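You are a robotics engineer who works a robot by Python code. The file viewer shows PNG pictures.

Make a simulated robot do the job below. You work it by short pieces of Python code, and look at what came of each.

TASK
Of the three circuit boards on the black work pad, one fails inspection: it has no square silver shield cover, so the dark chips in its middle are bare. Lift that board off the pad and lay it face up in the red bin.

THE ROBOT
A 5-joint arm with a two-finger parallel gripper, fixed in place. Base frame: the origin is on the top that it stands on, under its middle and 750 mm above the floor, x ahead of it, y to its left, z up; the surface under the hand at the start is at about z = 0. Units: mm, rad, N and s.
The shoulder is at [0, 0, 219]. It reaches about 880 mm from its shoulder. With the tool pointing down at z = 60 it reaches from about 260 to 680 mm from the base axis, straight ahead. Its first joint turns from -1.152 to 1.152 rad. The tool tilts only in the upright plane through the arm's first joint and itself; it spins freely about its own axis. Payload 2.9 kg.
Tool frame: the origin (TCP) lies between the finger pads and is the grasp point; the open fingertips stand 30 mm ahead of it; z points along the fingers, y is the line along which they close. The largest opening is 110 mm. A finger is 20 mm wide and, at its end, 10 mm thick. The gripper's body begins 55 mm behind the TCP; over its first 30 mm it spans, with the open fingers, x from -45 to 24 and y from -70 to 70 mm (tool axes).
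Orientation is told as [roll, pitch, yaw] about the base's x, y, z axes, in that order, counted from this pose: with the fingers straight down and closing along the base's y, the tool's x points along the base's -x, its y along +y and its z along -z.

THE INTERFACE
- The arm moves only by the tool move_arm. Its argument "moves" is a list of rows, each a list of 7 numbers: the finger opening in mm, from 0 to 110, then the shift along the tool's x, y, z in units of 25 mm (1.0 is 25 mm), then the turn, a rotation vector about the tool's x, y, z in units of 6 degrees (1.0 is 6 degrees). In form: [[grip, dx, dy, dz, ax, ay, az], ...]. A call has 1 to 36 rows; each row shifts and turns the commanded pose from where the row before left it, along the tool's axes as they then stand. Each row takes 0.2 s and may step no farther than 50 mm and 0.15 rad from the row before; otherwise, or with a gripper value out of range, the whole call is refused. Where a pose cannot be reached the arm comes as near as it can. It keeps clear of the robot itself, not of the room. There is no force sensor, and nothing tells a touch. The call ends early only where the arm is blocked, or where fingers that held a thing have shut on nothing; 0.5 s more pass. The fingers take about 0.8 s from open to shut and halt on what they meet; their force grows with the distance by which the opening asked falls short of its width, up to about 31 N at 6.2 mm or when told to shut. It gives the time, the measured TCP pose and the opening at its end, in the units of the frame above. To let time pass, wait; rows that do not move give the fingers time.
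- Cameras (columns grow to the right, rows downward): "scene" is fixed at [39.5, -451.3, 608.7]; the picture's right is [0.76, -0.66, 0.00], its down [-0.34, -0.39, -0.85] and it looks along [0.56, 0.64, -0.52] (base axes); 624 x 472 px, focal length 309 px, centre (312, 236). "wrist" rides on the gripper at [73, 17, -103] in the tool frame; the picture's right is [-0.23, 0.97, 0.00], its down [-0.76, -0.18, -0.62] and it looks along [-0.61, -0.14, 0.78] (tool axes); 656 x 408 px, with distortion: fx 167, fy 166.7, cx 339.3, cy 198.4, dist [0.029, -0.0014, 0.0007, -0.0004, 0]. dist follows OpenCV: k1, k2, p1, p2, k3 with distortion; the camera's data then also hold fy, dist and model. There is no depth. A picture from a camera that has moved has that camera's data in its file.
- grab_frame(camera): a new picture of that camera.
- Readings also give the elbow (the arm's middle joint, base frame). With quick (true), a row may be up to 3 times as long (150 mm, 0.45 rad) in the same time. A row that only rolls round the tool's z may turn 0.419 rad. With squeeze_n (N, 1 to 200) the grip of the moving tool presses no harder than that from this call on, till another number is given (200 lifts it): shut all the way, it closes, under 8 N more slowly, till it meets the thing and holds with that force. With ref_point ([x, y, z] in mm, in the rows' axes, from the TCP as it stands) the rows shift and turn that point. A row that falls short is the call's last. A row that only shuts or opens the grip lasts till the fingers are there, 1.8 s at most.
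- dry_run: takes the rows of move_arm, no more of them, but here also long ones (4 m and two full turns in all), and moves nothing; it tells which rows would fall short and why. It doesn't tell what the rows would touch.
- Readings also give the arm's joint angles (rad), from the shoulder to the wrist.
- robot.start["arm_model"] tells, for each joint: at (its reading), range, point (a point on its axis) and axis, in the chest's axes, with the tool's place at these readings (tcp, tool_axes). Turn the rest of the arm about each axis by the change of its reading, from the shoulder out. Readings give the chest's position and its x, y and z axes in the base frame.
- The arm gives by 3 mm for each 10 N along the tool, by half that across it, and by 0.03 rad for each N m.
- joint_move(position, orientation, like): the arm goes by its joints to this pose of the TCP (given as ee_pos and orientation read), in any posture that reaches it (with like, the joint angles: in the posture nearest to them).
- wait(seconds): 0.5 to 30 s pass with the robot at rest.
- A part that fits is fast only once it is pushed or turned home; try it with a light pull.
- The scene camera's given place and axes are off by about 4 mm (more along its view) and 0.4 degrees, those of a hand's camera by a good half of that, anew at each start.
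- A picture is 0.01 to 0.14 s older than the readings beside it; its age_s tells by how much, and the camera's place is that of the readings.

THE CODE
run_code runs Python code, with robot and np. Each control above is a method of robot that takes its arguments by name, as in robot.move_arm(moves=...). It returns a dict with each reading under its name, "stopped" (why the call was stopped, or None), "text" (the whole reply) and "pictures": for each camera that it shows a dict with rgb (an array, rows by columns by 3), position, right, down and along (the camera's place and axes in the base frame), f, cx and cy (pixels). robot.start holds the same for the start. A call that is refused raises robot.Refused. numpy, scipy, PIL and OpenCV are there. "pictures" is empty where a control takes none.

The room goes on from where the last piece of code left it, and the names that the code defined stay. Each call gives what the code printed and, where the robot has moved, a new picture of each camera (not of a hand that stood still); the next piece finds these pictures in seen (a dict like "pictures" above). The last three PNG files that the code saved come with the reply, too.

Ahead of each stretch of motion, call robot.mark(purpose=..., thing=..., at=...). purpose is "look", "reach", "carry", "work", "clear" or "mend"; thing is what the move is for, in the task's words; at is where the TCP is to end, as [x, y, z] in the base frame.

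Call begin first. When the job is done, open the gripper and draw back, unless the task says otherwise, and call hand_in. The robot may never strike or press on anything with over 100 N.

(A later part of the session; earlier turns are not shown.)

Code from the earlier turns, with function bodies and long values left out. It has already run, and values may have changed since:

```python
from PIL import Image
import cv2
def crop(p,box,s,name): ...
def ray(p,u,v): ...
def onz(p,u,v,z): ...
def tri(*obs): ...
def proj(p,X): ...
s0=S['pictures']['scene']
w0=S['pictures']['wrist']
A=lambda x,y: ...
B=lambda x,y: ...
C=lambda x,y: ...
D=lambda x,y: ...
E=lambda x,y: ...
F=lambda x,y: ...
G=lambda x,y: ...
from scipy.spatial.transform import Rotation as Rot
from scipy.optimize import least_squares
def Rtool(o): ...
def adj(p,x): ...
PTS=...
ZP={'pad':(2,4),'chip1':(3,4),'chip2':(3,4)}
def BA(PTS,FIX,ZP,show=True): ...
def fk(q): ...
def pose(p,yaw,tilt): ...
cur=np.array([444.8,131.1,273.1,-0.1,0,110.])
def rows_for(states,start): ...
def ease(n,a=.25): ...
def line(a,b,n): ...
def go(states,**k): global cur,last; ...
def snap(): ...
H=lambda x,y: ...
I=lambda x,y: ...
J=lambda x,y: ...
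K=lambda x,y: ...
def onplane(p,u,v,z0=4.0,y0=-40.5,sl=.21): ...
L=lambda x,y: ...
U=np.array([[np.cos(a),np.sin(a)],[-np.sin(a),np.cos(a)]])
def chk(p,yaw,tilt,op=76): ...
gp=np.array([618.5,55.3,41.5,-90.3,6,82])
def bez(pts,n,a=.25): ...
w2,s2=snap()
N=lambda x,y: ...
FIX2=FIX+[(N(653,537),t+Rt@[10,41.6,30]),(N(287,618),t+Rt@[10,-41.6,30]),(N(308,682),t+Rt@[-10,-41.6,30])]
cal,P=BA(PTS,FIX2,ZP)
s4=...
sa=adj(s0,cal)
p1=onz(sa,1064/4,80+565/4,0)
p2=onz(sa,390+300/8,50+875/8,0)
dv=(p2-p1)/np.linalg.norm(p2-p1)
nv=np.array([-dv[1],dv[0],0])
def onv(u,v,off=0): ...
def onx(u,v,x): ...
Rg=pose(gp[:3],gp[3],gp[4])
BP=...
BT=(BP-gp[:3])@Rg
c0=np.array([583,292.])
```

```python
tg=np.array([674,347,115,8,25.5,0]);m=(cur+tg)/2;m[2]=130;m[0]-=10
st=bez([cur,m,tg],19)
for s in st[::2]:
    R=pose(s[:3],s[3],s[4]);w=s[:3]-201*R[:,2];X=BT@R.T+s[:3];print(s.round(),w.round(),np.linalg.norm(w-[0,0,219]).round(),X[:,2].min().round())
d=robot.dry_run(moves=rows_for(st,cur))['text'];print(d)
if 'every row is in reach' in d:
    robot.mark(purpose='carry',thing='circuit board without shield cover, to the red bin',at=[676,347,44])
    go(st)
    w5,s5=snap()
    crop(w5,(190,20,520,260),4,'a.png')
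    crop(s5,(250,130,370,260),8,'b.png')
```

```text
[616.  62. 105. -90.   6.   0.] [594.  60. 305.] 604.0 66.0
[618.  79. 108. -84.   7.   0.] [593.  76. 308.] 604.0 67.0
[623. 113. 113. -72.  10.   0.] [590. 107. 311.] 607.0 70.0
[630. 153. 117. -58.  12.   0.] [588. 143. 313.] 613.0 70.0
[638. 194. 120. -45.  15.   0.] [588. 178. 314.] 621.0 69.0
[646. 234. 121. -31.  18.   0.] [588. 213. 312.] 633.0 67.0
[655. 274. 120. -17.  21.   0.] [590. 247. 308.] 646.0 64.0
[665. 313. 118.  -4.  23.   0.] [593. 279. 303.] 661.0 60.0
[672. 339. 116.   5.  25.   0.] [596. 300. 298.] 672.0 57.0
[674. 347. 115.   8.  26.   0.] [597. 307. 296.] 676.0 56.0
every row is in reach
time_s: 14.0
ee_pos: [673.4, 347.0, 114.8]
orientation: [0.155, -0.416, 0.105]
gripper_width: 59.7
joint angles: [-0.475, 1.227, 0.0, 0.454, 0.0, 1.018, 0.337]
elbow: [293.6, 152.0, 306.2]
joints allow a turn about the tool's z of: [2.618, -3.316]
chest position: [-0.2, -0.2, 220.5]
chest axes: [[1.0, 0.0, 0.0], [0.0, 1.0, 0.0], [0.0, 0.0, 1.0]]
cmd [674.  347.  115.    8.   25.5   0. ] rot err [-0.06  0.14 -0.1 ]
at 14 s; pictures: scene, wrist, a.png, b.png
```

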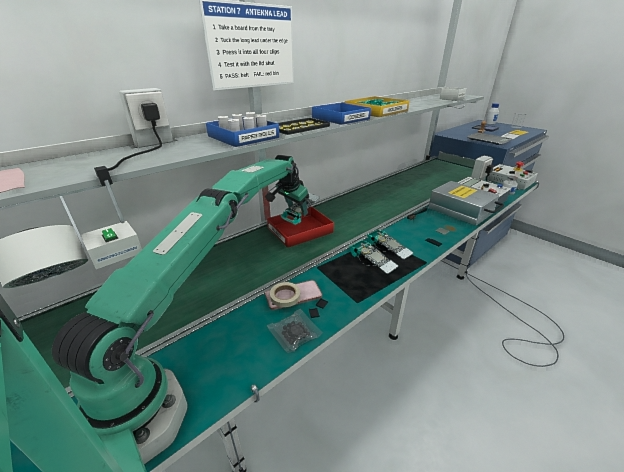

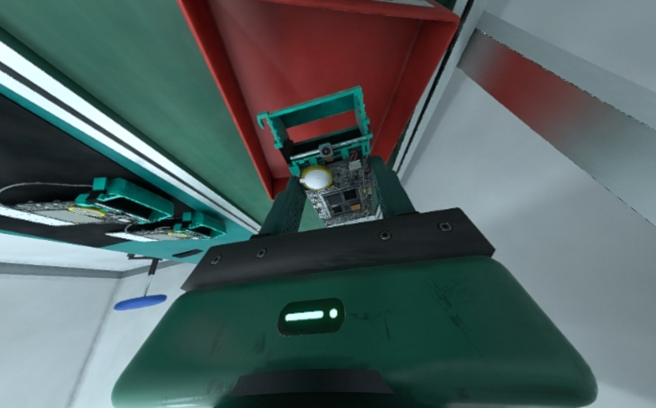

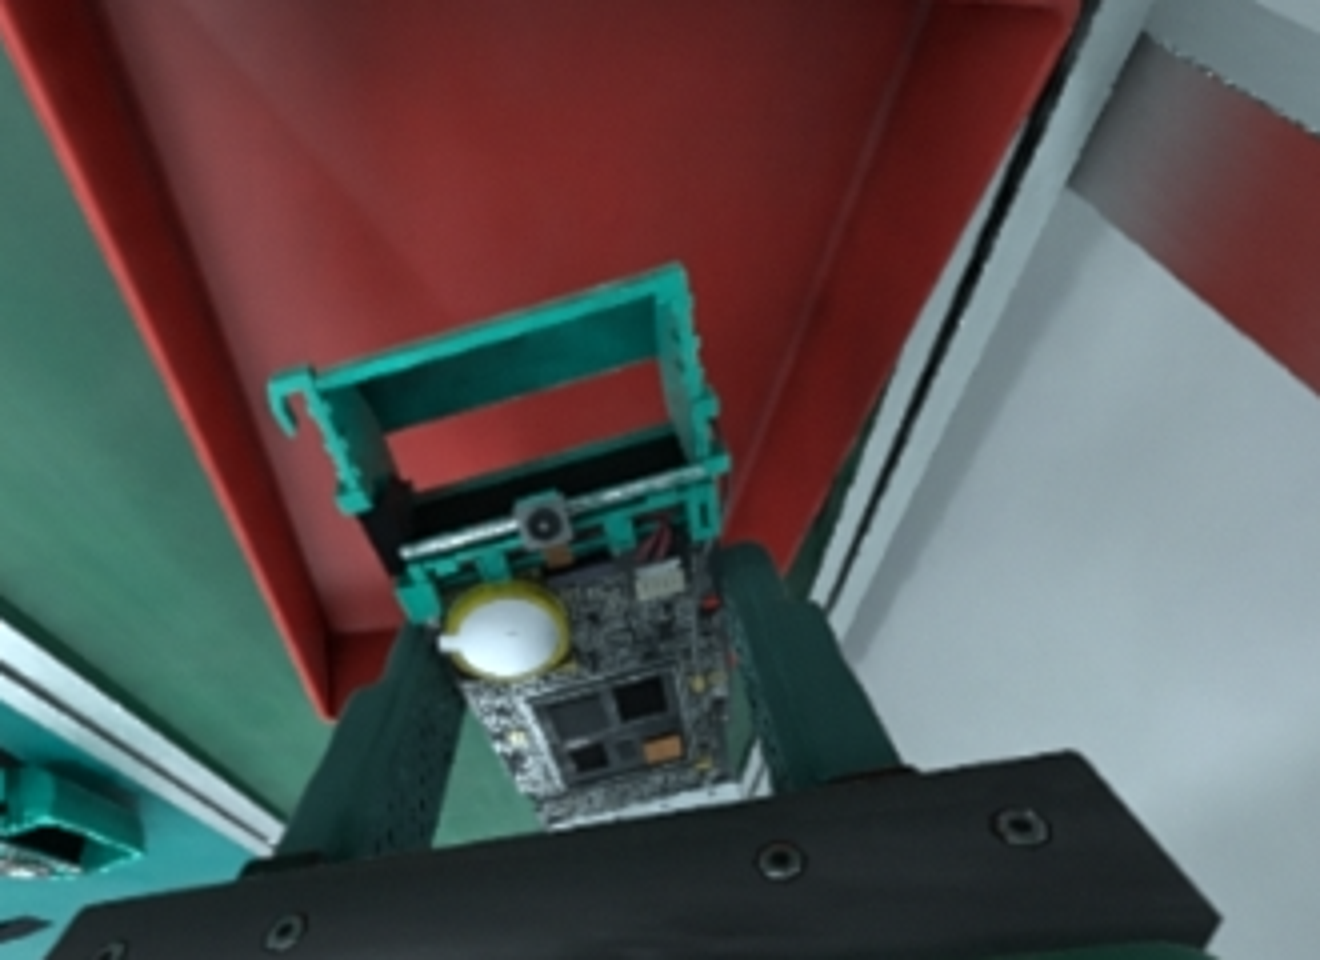

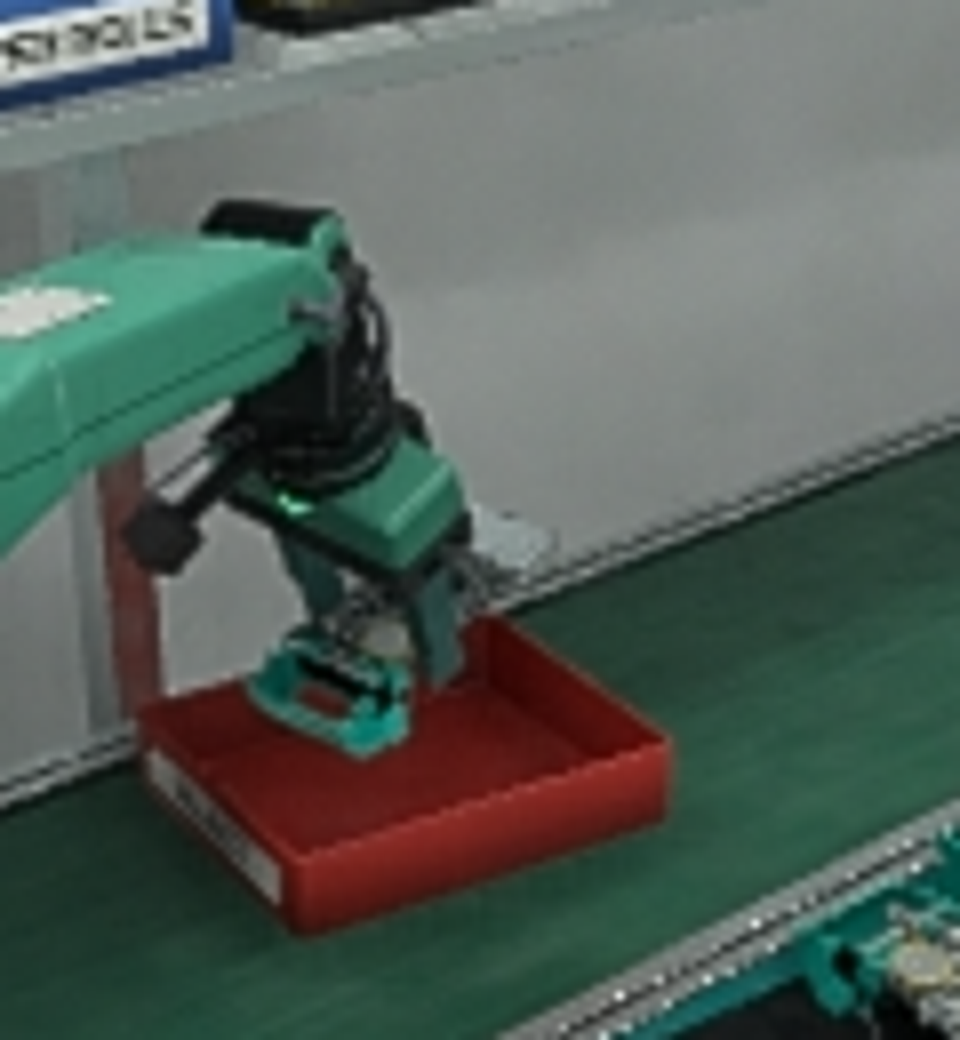

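```python
O=lambda x,y:(w5,190+x/4-.5,20+y/4-.5)
Q=lambda x,y:(s0,250+x/8-.5,130+y/8-.5)
PTS['binT']=[Q(135,713),D(905,248),O(1085,-8)]
PTS['binT2']=[Q(675,740),O(325,725)]
PTS['binF']=[Q(489,683)] and PTS.get('binF',None)
del PTS['binF']
cal,P=BA(PTS,FIX2,ZP,show=False);print(cal.round(2),{k:P[k].round(1) for k in P if k.startswith('bin')})
wa=adj(w5,cal);sa=adj(s0,cal)
uv=lambda X:((X[:2]-c0)@U.T).round(1)
zt=(P['binT'][2]+P['binT2'][2])/2
for q in [(0,35),(160,400),(325,725),(1085,-8),(900,350),(790,570)]: print('rim',uv(onz(wa,*O(*q)[1:],zt)))
print('rim near',uv(onz(wa,380,4,zt)),uv(onz(wa,430,10,zt)))
for z in (0,3,6):
  print(z,[uv(onz(wa,*O(*q)[1:],z)) for q in [(100,0),(330,632),(930,5),(740,480)]])
print([uv(onz(sa,*Q(*q)[1:],zt)) for q in [(297,862),(675,740),(135,713)]])
crop(w5,(160,0,480,100),4,'a.png')
im=np.array(Image.fromarray(s5['rgb']).crop((270,185,330,235)).resize((960,800),Image.BICUBIC))
X=BT@w5['Rt'].T+w5['tcp']
for q in (proj(sa,X)+.5-[270,185])*16: cv2.circle(im,tuple(int(v) for v in q),5,(255,255,0),-1)
Image.fromarray(im).save('b.png')
```

```text
[-1.6  -4.3   1.08 -0.04  0.1  -0.75  3.65  1.19  0.83 -0.66 -0.62  0.14] {'binT': array([607.9, 450.4,  45.8]), 'binB': array([613.4, 456.8,  -1.6]), 'binT2': array([781.1, 256.2,  39.4])}
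rim [13.3 -1.3]
rim [64.9 -4. ]
rim [195.5  -2.3]
rim [ -0.4 163. ]
rim [ 59.7 163.3]
rim [138.2 164.8]
rim near [ -3.1 102.9] [ -2.6 137.5]
0 [array([20.6,  3.4]), array([195.3,   1.7]), array([ 11.6, 163.9]), array([134.7, 160.4])]
3 [array([19.7,  4. ]), array([191.5,   2.4]), array([ 10.9, 161.8]), array([132. , 158.4])]
6 [array([18.9,  4.6]), array([187.8,   3. ]), array([ 10.2, 159.8]), array([129.3, 156.4])]
[array([-2.2, -5.1]), array([201.2,  -4.4]), array([ -3.2, 157.5])]
at 14 s; pictures: a.png, b.png
```

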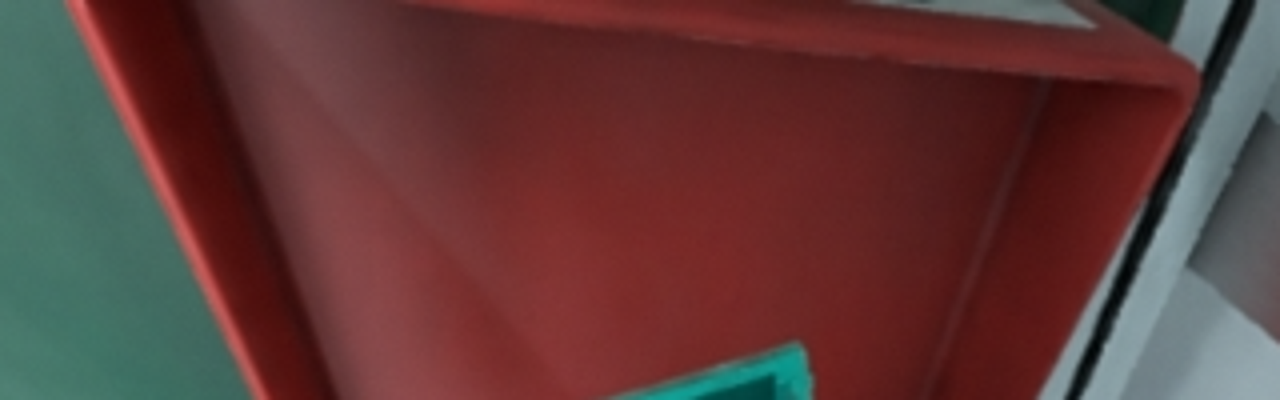

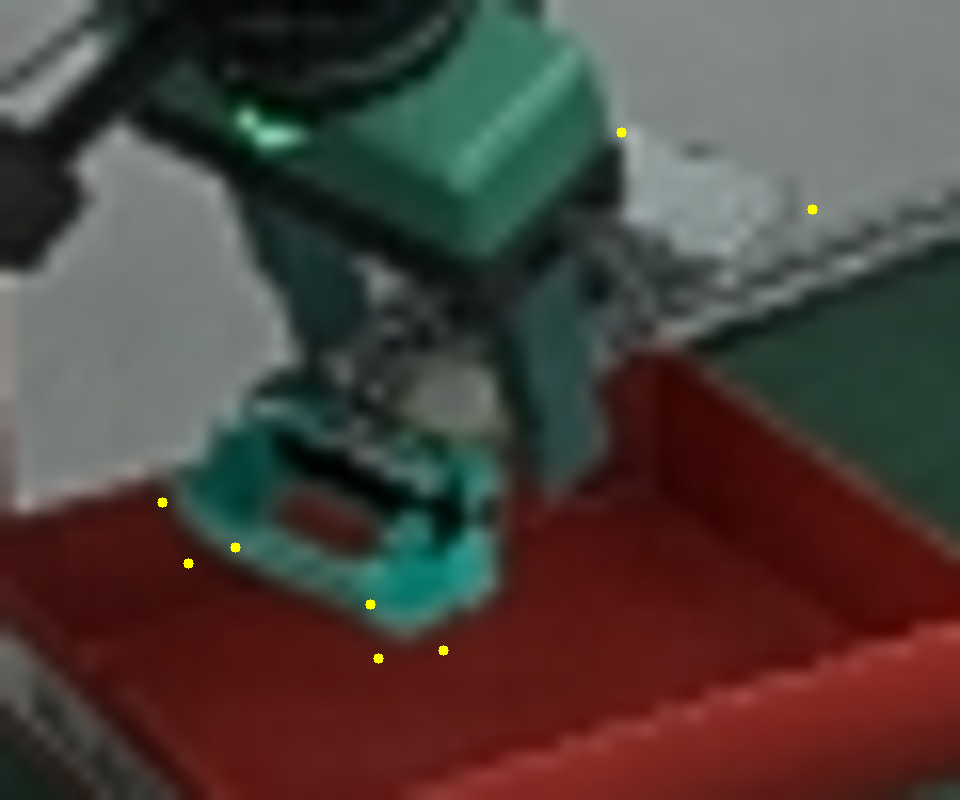

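```python
chk([668,346.5,55],9,23,60);chk([672,347,44],9,23,72)
st=line(cur,[668,346.5,55,9,23,0],8);st2=line(st[-1],[672,347,44.5,9,23,0],5)
d=robot.dry_run(moves=rows_for(st+st2,cur))['text'];print(d)
if 'every row is in reach' in d:
    robot.mark(purpose='carry',thing='circuit board without shield cover, into the red bin',at=[672,347,44.5])
    go(st);w6,s6=snap()
    go(st2,squeeze_n=4);w7,s7=snap()
    crop(w6,(190,20,520,260),3,'a.png');crop(w7,(190,20,520,260),3,'b.png')
    im=Image.new('RGB',(1600,700))
    for i,s in enumerate((s6,s7)): im.paste(Image.fromarray(s['rgb']).crop((260,185,340,255)).resize((800,700),Image.BICUBIC),(800*i,0))
    im.save('c.png')
```

```text
[668.  346.5  55. ] 9 23 wrist 674.3
 board uvz [[182.0, 71.0, 55.0], [164.0, 128.0, 57.0], [33.0, 19.0, 20.0], [13.0, 82.0, 22.0], [38.0, 26.0, 1.0], [19.0, 84.0, 2.0], [54.0, 25.0, -2.0], [34.0, 89.0, -0.0]]
 finger min [50. 20. 19.]
[672. 347.  44.] 9 23 wrist 677.8
 board uvz [[186.0, 72.0, 44.0], [168.0, 130.0, 46.0], [37.0, 20.0, 9.0], [17.0, 83.0, 11.0], [42.0, 27.0, -10.0], [23.0, 85.0, -9.0], [58.0, 26.0, -13.0], [38.0, 90.0, -11.0]]
 finger min [52. 16.  7.]
every row is in reach
time_s: 16.2
ee_pos: [667.8, 347.0, 55.3]
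orientation: [0.136, -0.385, 0.134]
gripper_width: 59.7
joint angles: [-0.478, 1.285, 0.0, 0.508, 0.0, 0.941, 0.319]
elbow: [294.8, 154.8, 286.1]
joints allow a turn about the tool's z of: [2.618, -3.316]
chest position: [-0.2, -0.2, 220.5]
chest axes: [[1.0, 0.0, 0.0], [0.0, 1.0, 0.0], [0.0, 0.0, 1.0]]
cmd [668.  346.5  55.    9.   23.    0. ] rot err [ 0.18 -0.28  0.21]
time_s: 17.5
ee_pos: [670.8, 348.1, 44.7]
orientation: [0.131, -0.383, 0.133]
gripper_width: 59.7
joint angles: [-0.478, 1.344, 0.0, 0.421, 0.0, 0.974, 0.318]
elbow: [298.8, 153.3, 266.5]
joints allow a turn about the tool's z of: [2.618, -3.316]
chest position: [-0.2, -0.2, 220.5]
chest axes: [[1.0, 0.0, 0.0], [0.0, 1.0, 0.0], [0.0, 0.0, 1.0]]
cmd [672.  347.   44.5   9.   23.    0. ] rot err [-0.06 -0.18  0.05]
at 18 s; pictures: scene, wrist, a.png, b.png, c.png
```

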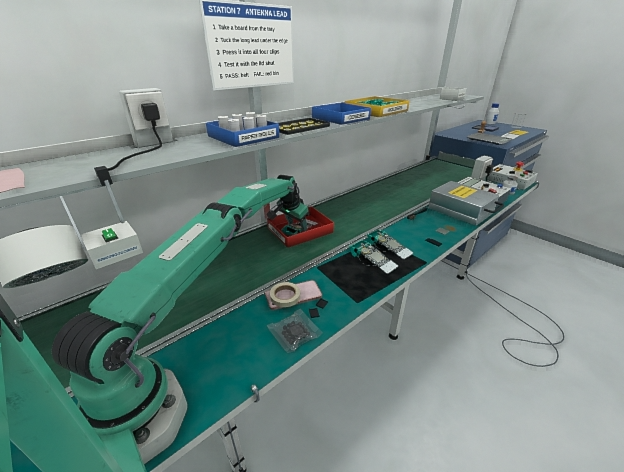

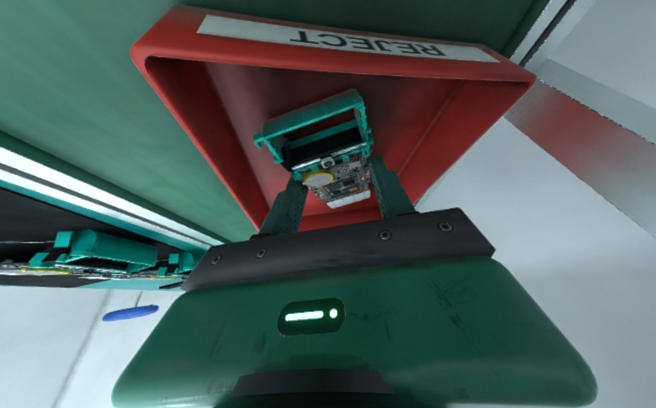

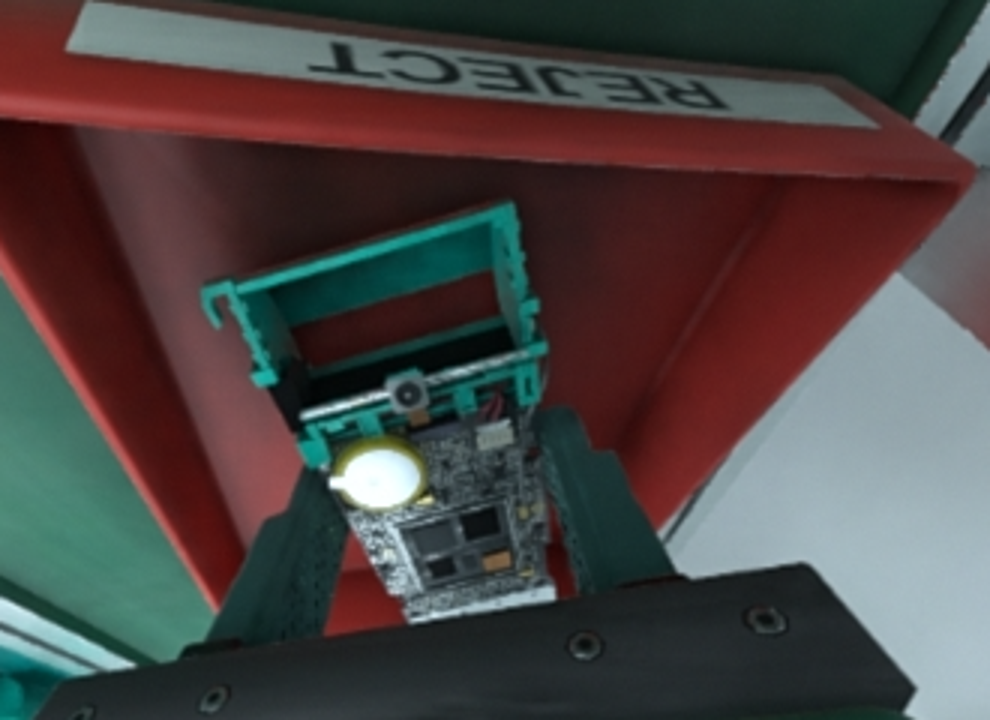

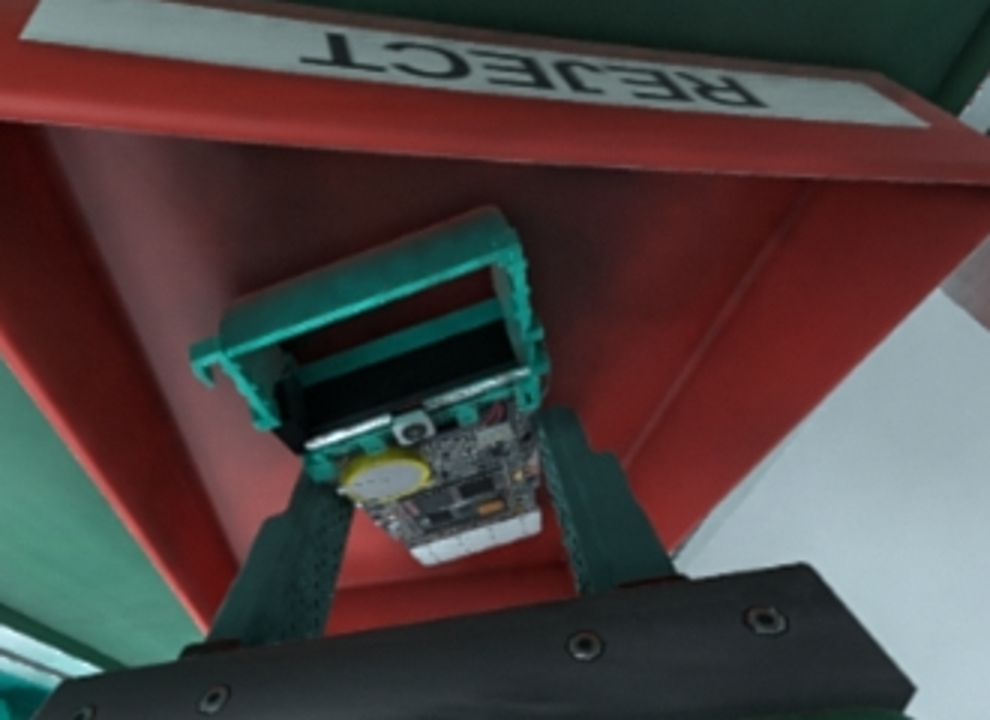

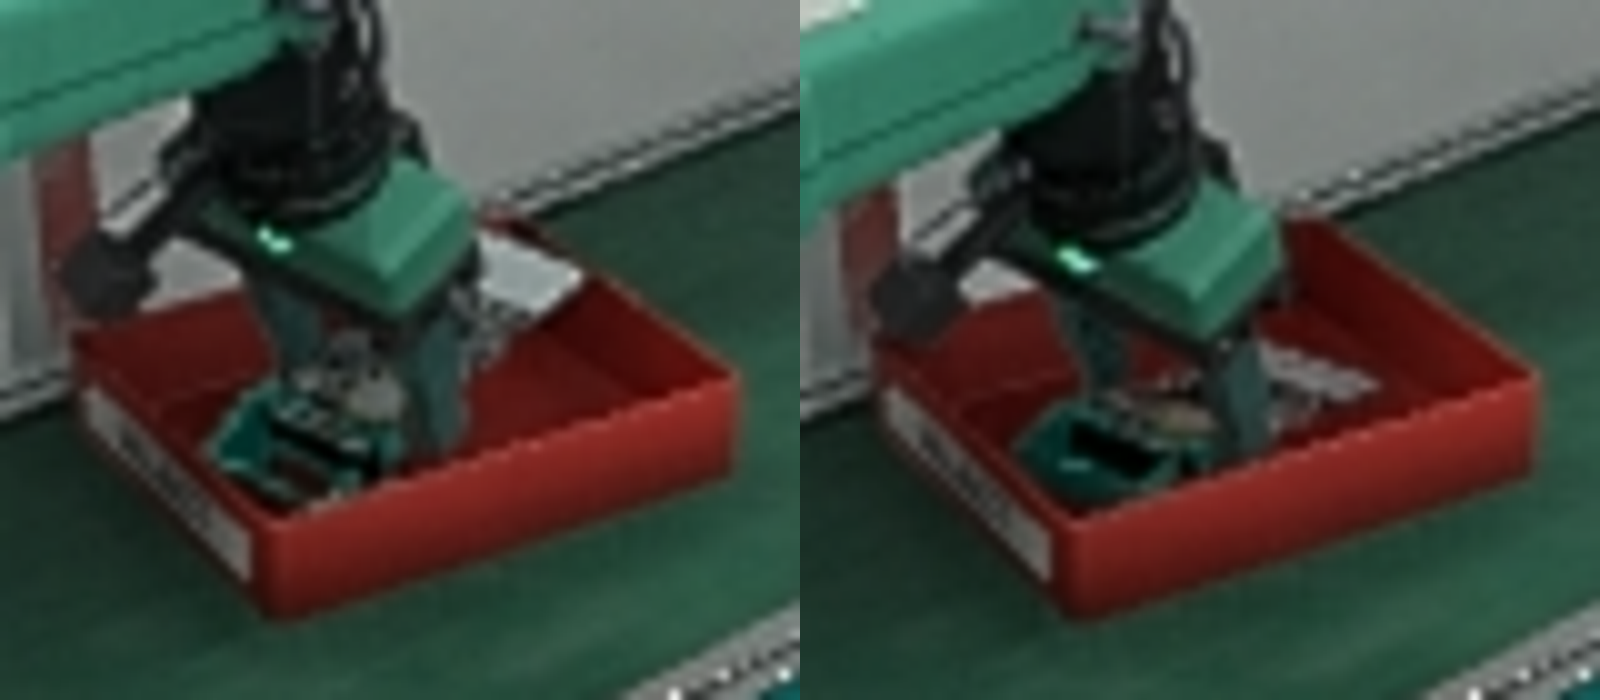

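```python
wa=adj(w7,cal)
T=lambda x,y:(wa,190+x/3-.5,20+y/3-.5)
print(tri(T(424,567),(sa,260+(1383-800)/10-.5,185+385/10-.5)))
obs=dict(wn=(424,567),wf=(542,530),win=(410,548),wif=(541,509),coin=(386,476),cam=(414,427),orange=(490,507),barL=(305,446),conn=(494,434),gnear=(218,343),gfar=(521,247))
c=P['coin']
def f(x): return np.concatenate([proj(wa,Rot.from_rotvec(x[:3]).apply(P[k]-c)+x[3:])[0]-T(*q)[1:] for k,q in obs.items()])
o=least_squares(f,[0,0,1.73,670,335,32]);print(o.cost,Rot.from_rotvec(o.x[:3]).as_euler('xyz',degrees=True))
for k in obs: X=Rot.from_rotvec(o.x[:3]).apply(P[k]-c)+o.x[3:];print(k,uv(X),X[2].round(1),P[k][2].round(1))
```

```text
(array([778.7, 342.5,   2. ]), [0.7, 0.7])
4.462279180347592 [-9.89767827e-02 -5.64670148e-01  1.02397333e+02]
wn [185.6  81.4] 0.2 3.8
wf [163.9 137.1] 1.3 4.3
win [155.8  70.5] 5.6 9.3
wif [135.7 125. ] 7.6 10.7
coin [81.7 56.6] 26.9 30.5
cam [55.2 60.8] 35.5 39.0
orange [119.1  97.9] 14.6 17.9
barL [65.7 37.2] 27.8 31.6
conn [66.8 83.9] 27.9 31.3
gnear [38.3 24.5] 25.3 29.1
gfar [17.9 78.4] 28.3 31.5
at 18 s; pictures: none, as the robot has not moved
```

```python
o=cur.copy();o[5]=75
st=[o,o.copy()]+bez([o,[663,347,105,9,23,75],[660,340,118,9,22,75],[600,205,125,5,8,75]],14)
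for s in st[2:]:
    R=pose(s[:3],s[3],s[4]);w=s[:3]-201*R[:,2];Fp=np.array([[x,y,30] for x in(-10,10) for y in(-48,48)])@R.T+s[:3]
    print(s.round(),w.round(),np.linalg.norm(w-[0,0,219]).round(),((Fp[:,:2]-c0)@U.T).min(0).round(),Fp[:,2].min().round())
d=robot.dry_run(moves=rows_for(st,cur))['text'];print(d)
if 'every row is in reach' in d:
    robot.mark(purpose='clear',thing='circuit board in the red bin',at=[600,205,125])
    go(st);w8,s8=snap()
    crop(s8,(250,170,430,320),6,'a.png')
```

```text
[672. 347.  47.   9.  23.  75.] [602. 311. 232.] 678.0 [63. 28.] 10.0
[671. 347.  54.   9.  23.  75.] [601. 311. 239.] 677.0 [62. 28.] 17.0
[669. 346.  65.   9.  23.  75.] [599. 310. 250.] 676.0 [60. 27.] 27.0
[666. 345.  78.   9.  23.  75.] [597. 309. 263.] 674.0 [58. 25.] 40.0
[663. 341.  88.   9.  22.  75.] [595. 306. 274.] 672.0 [56. 21.] 51.0
[660. 335.  97.   9.  22.  75.] [594. 302. 284.] 669.0 [53. 14.] 60.0
[655. 327. 105.   8.  21.  75.] [591. 295. 293.] 665.0 [50.  4.] 68.0
[649. 314. 111.   8.  19.  75.] [589. 285. 300.] 659.0 [ 46. -10.] 74.0
[641. 297. 115.   8.  18.  75.] [586. 272. 307.] 652.0 [ 40. -28.] 80.0
[632. 276. 119.   7.  15.  75.] [583. 255. 313.] 643.0 [ 34. -52.] 84.0
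[619. 249. 122.   6.  13.  75.] [579. 233. 318.] 632.0 [ 26. -82.] 88.0
[609. 226. 124.   6.  10.  75.] [576. 213. 322.] 623.0 [  19. -107.] 90.0
[602. 210. 125.   5.   9.  75.] [574. 201. 323.] 617.0 [  15. -124.] 92.0
[600. 205. 125.   5.   8.  75.] [574. 196. 324.] 615.0 [  13. -130.] 92.0
every row is in reach
time_s: 21.6
ee_pos: [599.8, 204.9, 123.3]
orientation: [0.034, -0.14, 0.085]
gripper_width: 74.5
joint angles: [-0.33, 0.862, 0.0, 1.075, 0.0, 1.061, 0.243]
elbow: [264.5, 88.1, 420.2]
joints allow a turn about the tool's z of: [2.618, -3.142]
chest position: [-0.2, -0.2, 220.5]
chest axes: [[1.0, 0.0, 0.0], [0.0, 1.0, 0.0], [0.0, 0.0, 1.0]]
cmd [600. 205. 125.   5.   8.  75.] rot err [ 0.04 -0.25  0.  ]
at 22 s; pictures: scene, wrist, a.png
```

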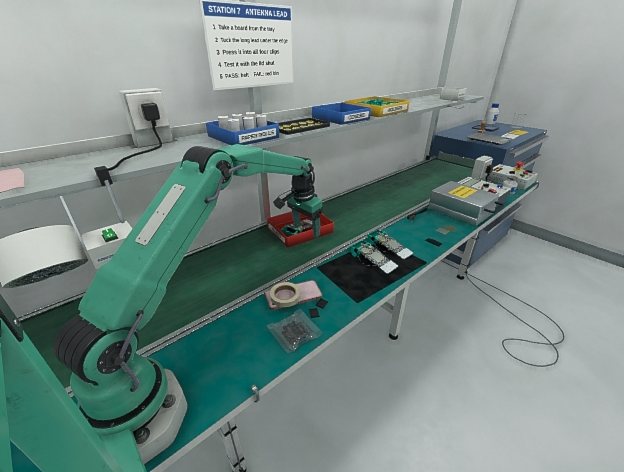

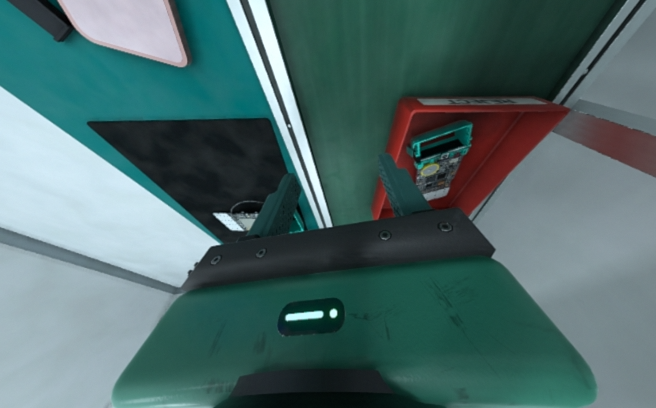

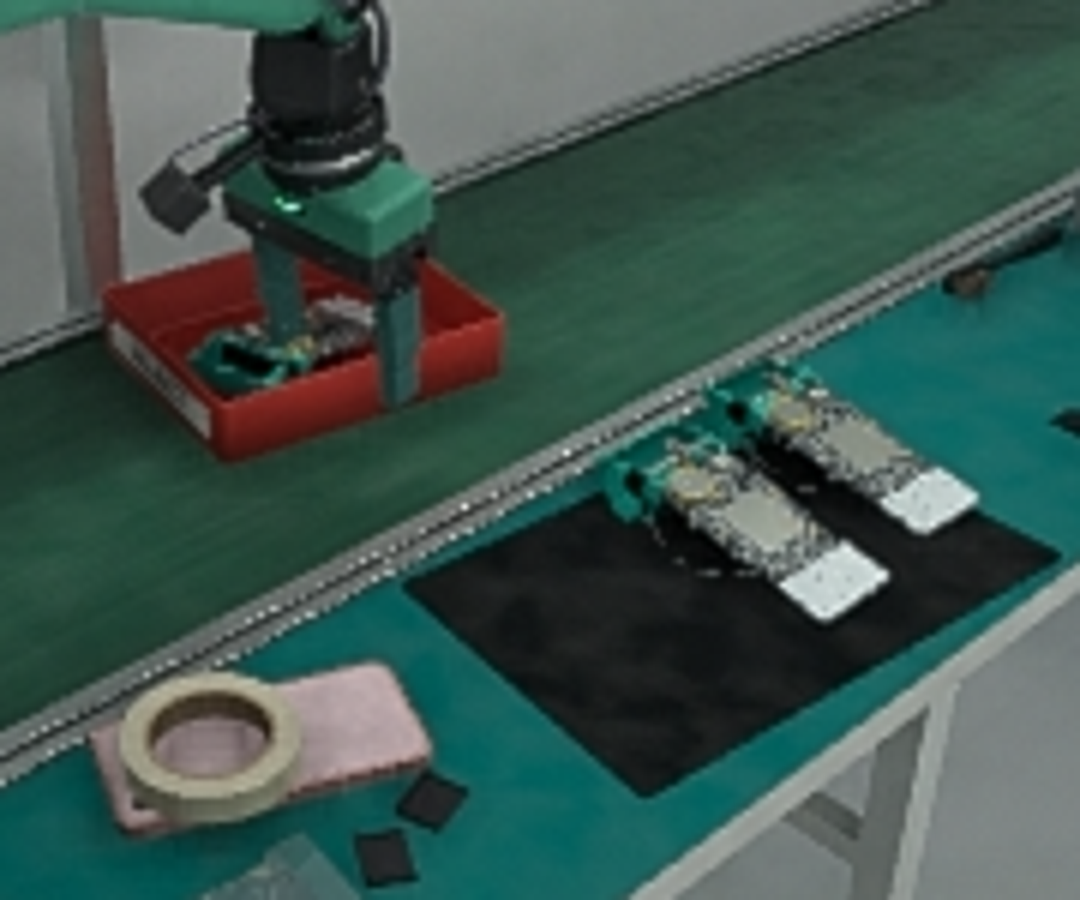

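Request:
hand_in()

```text
Handed in.
```

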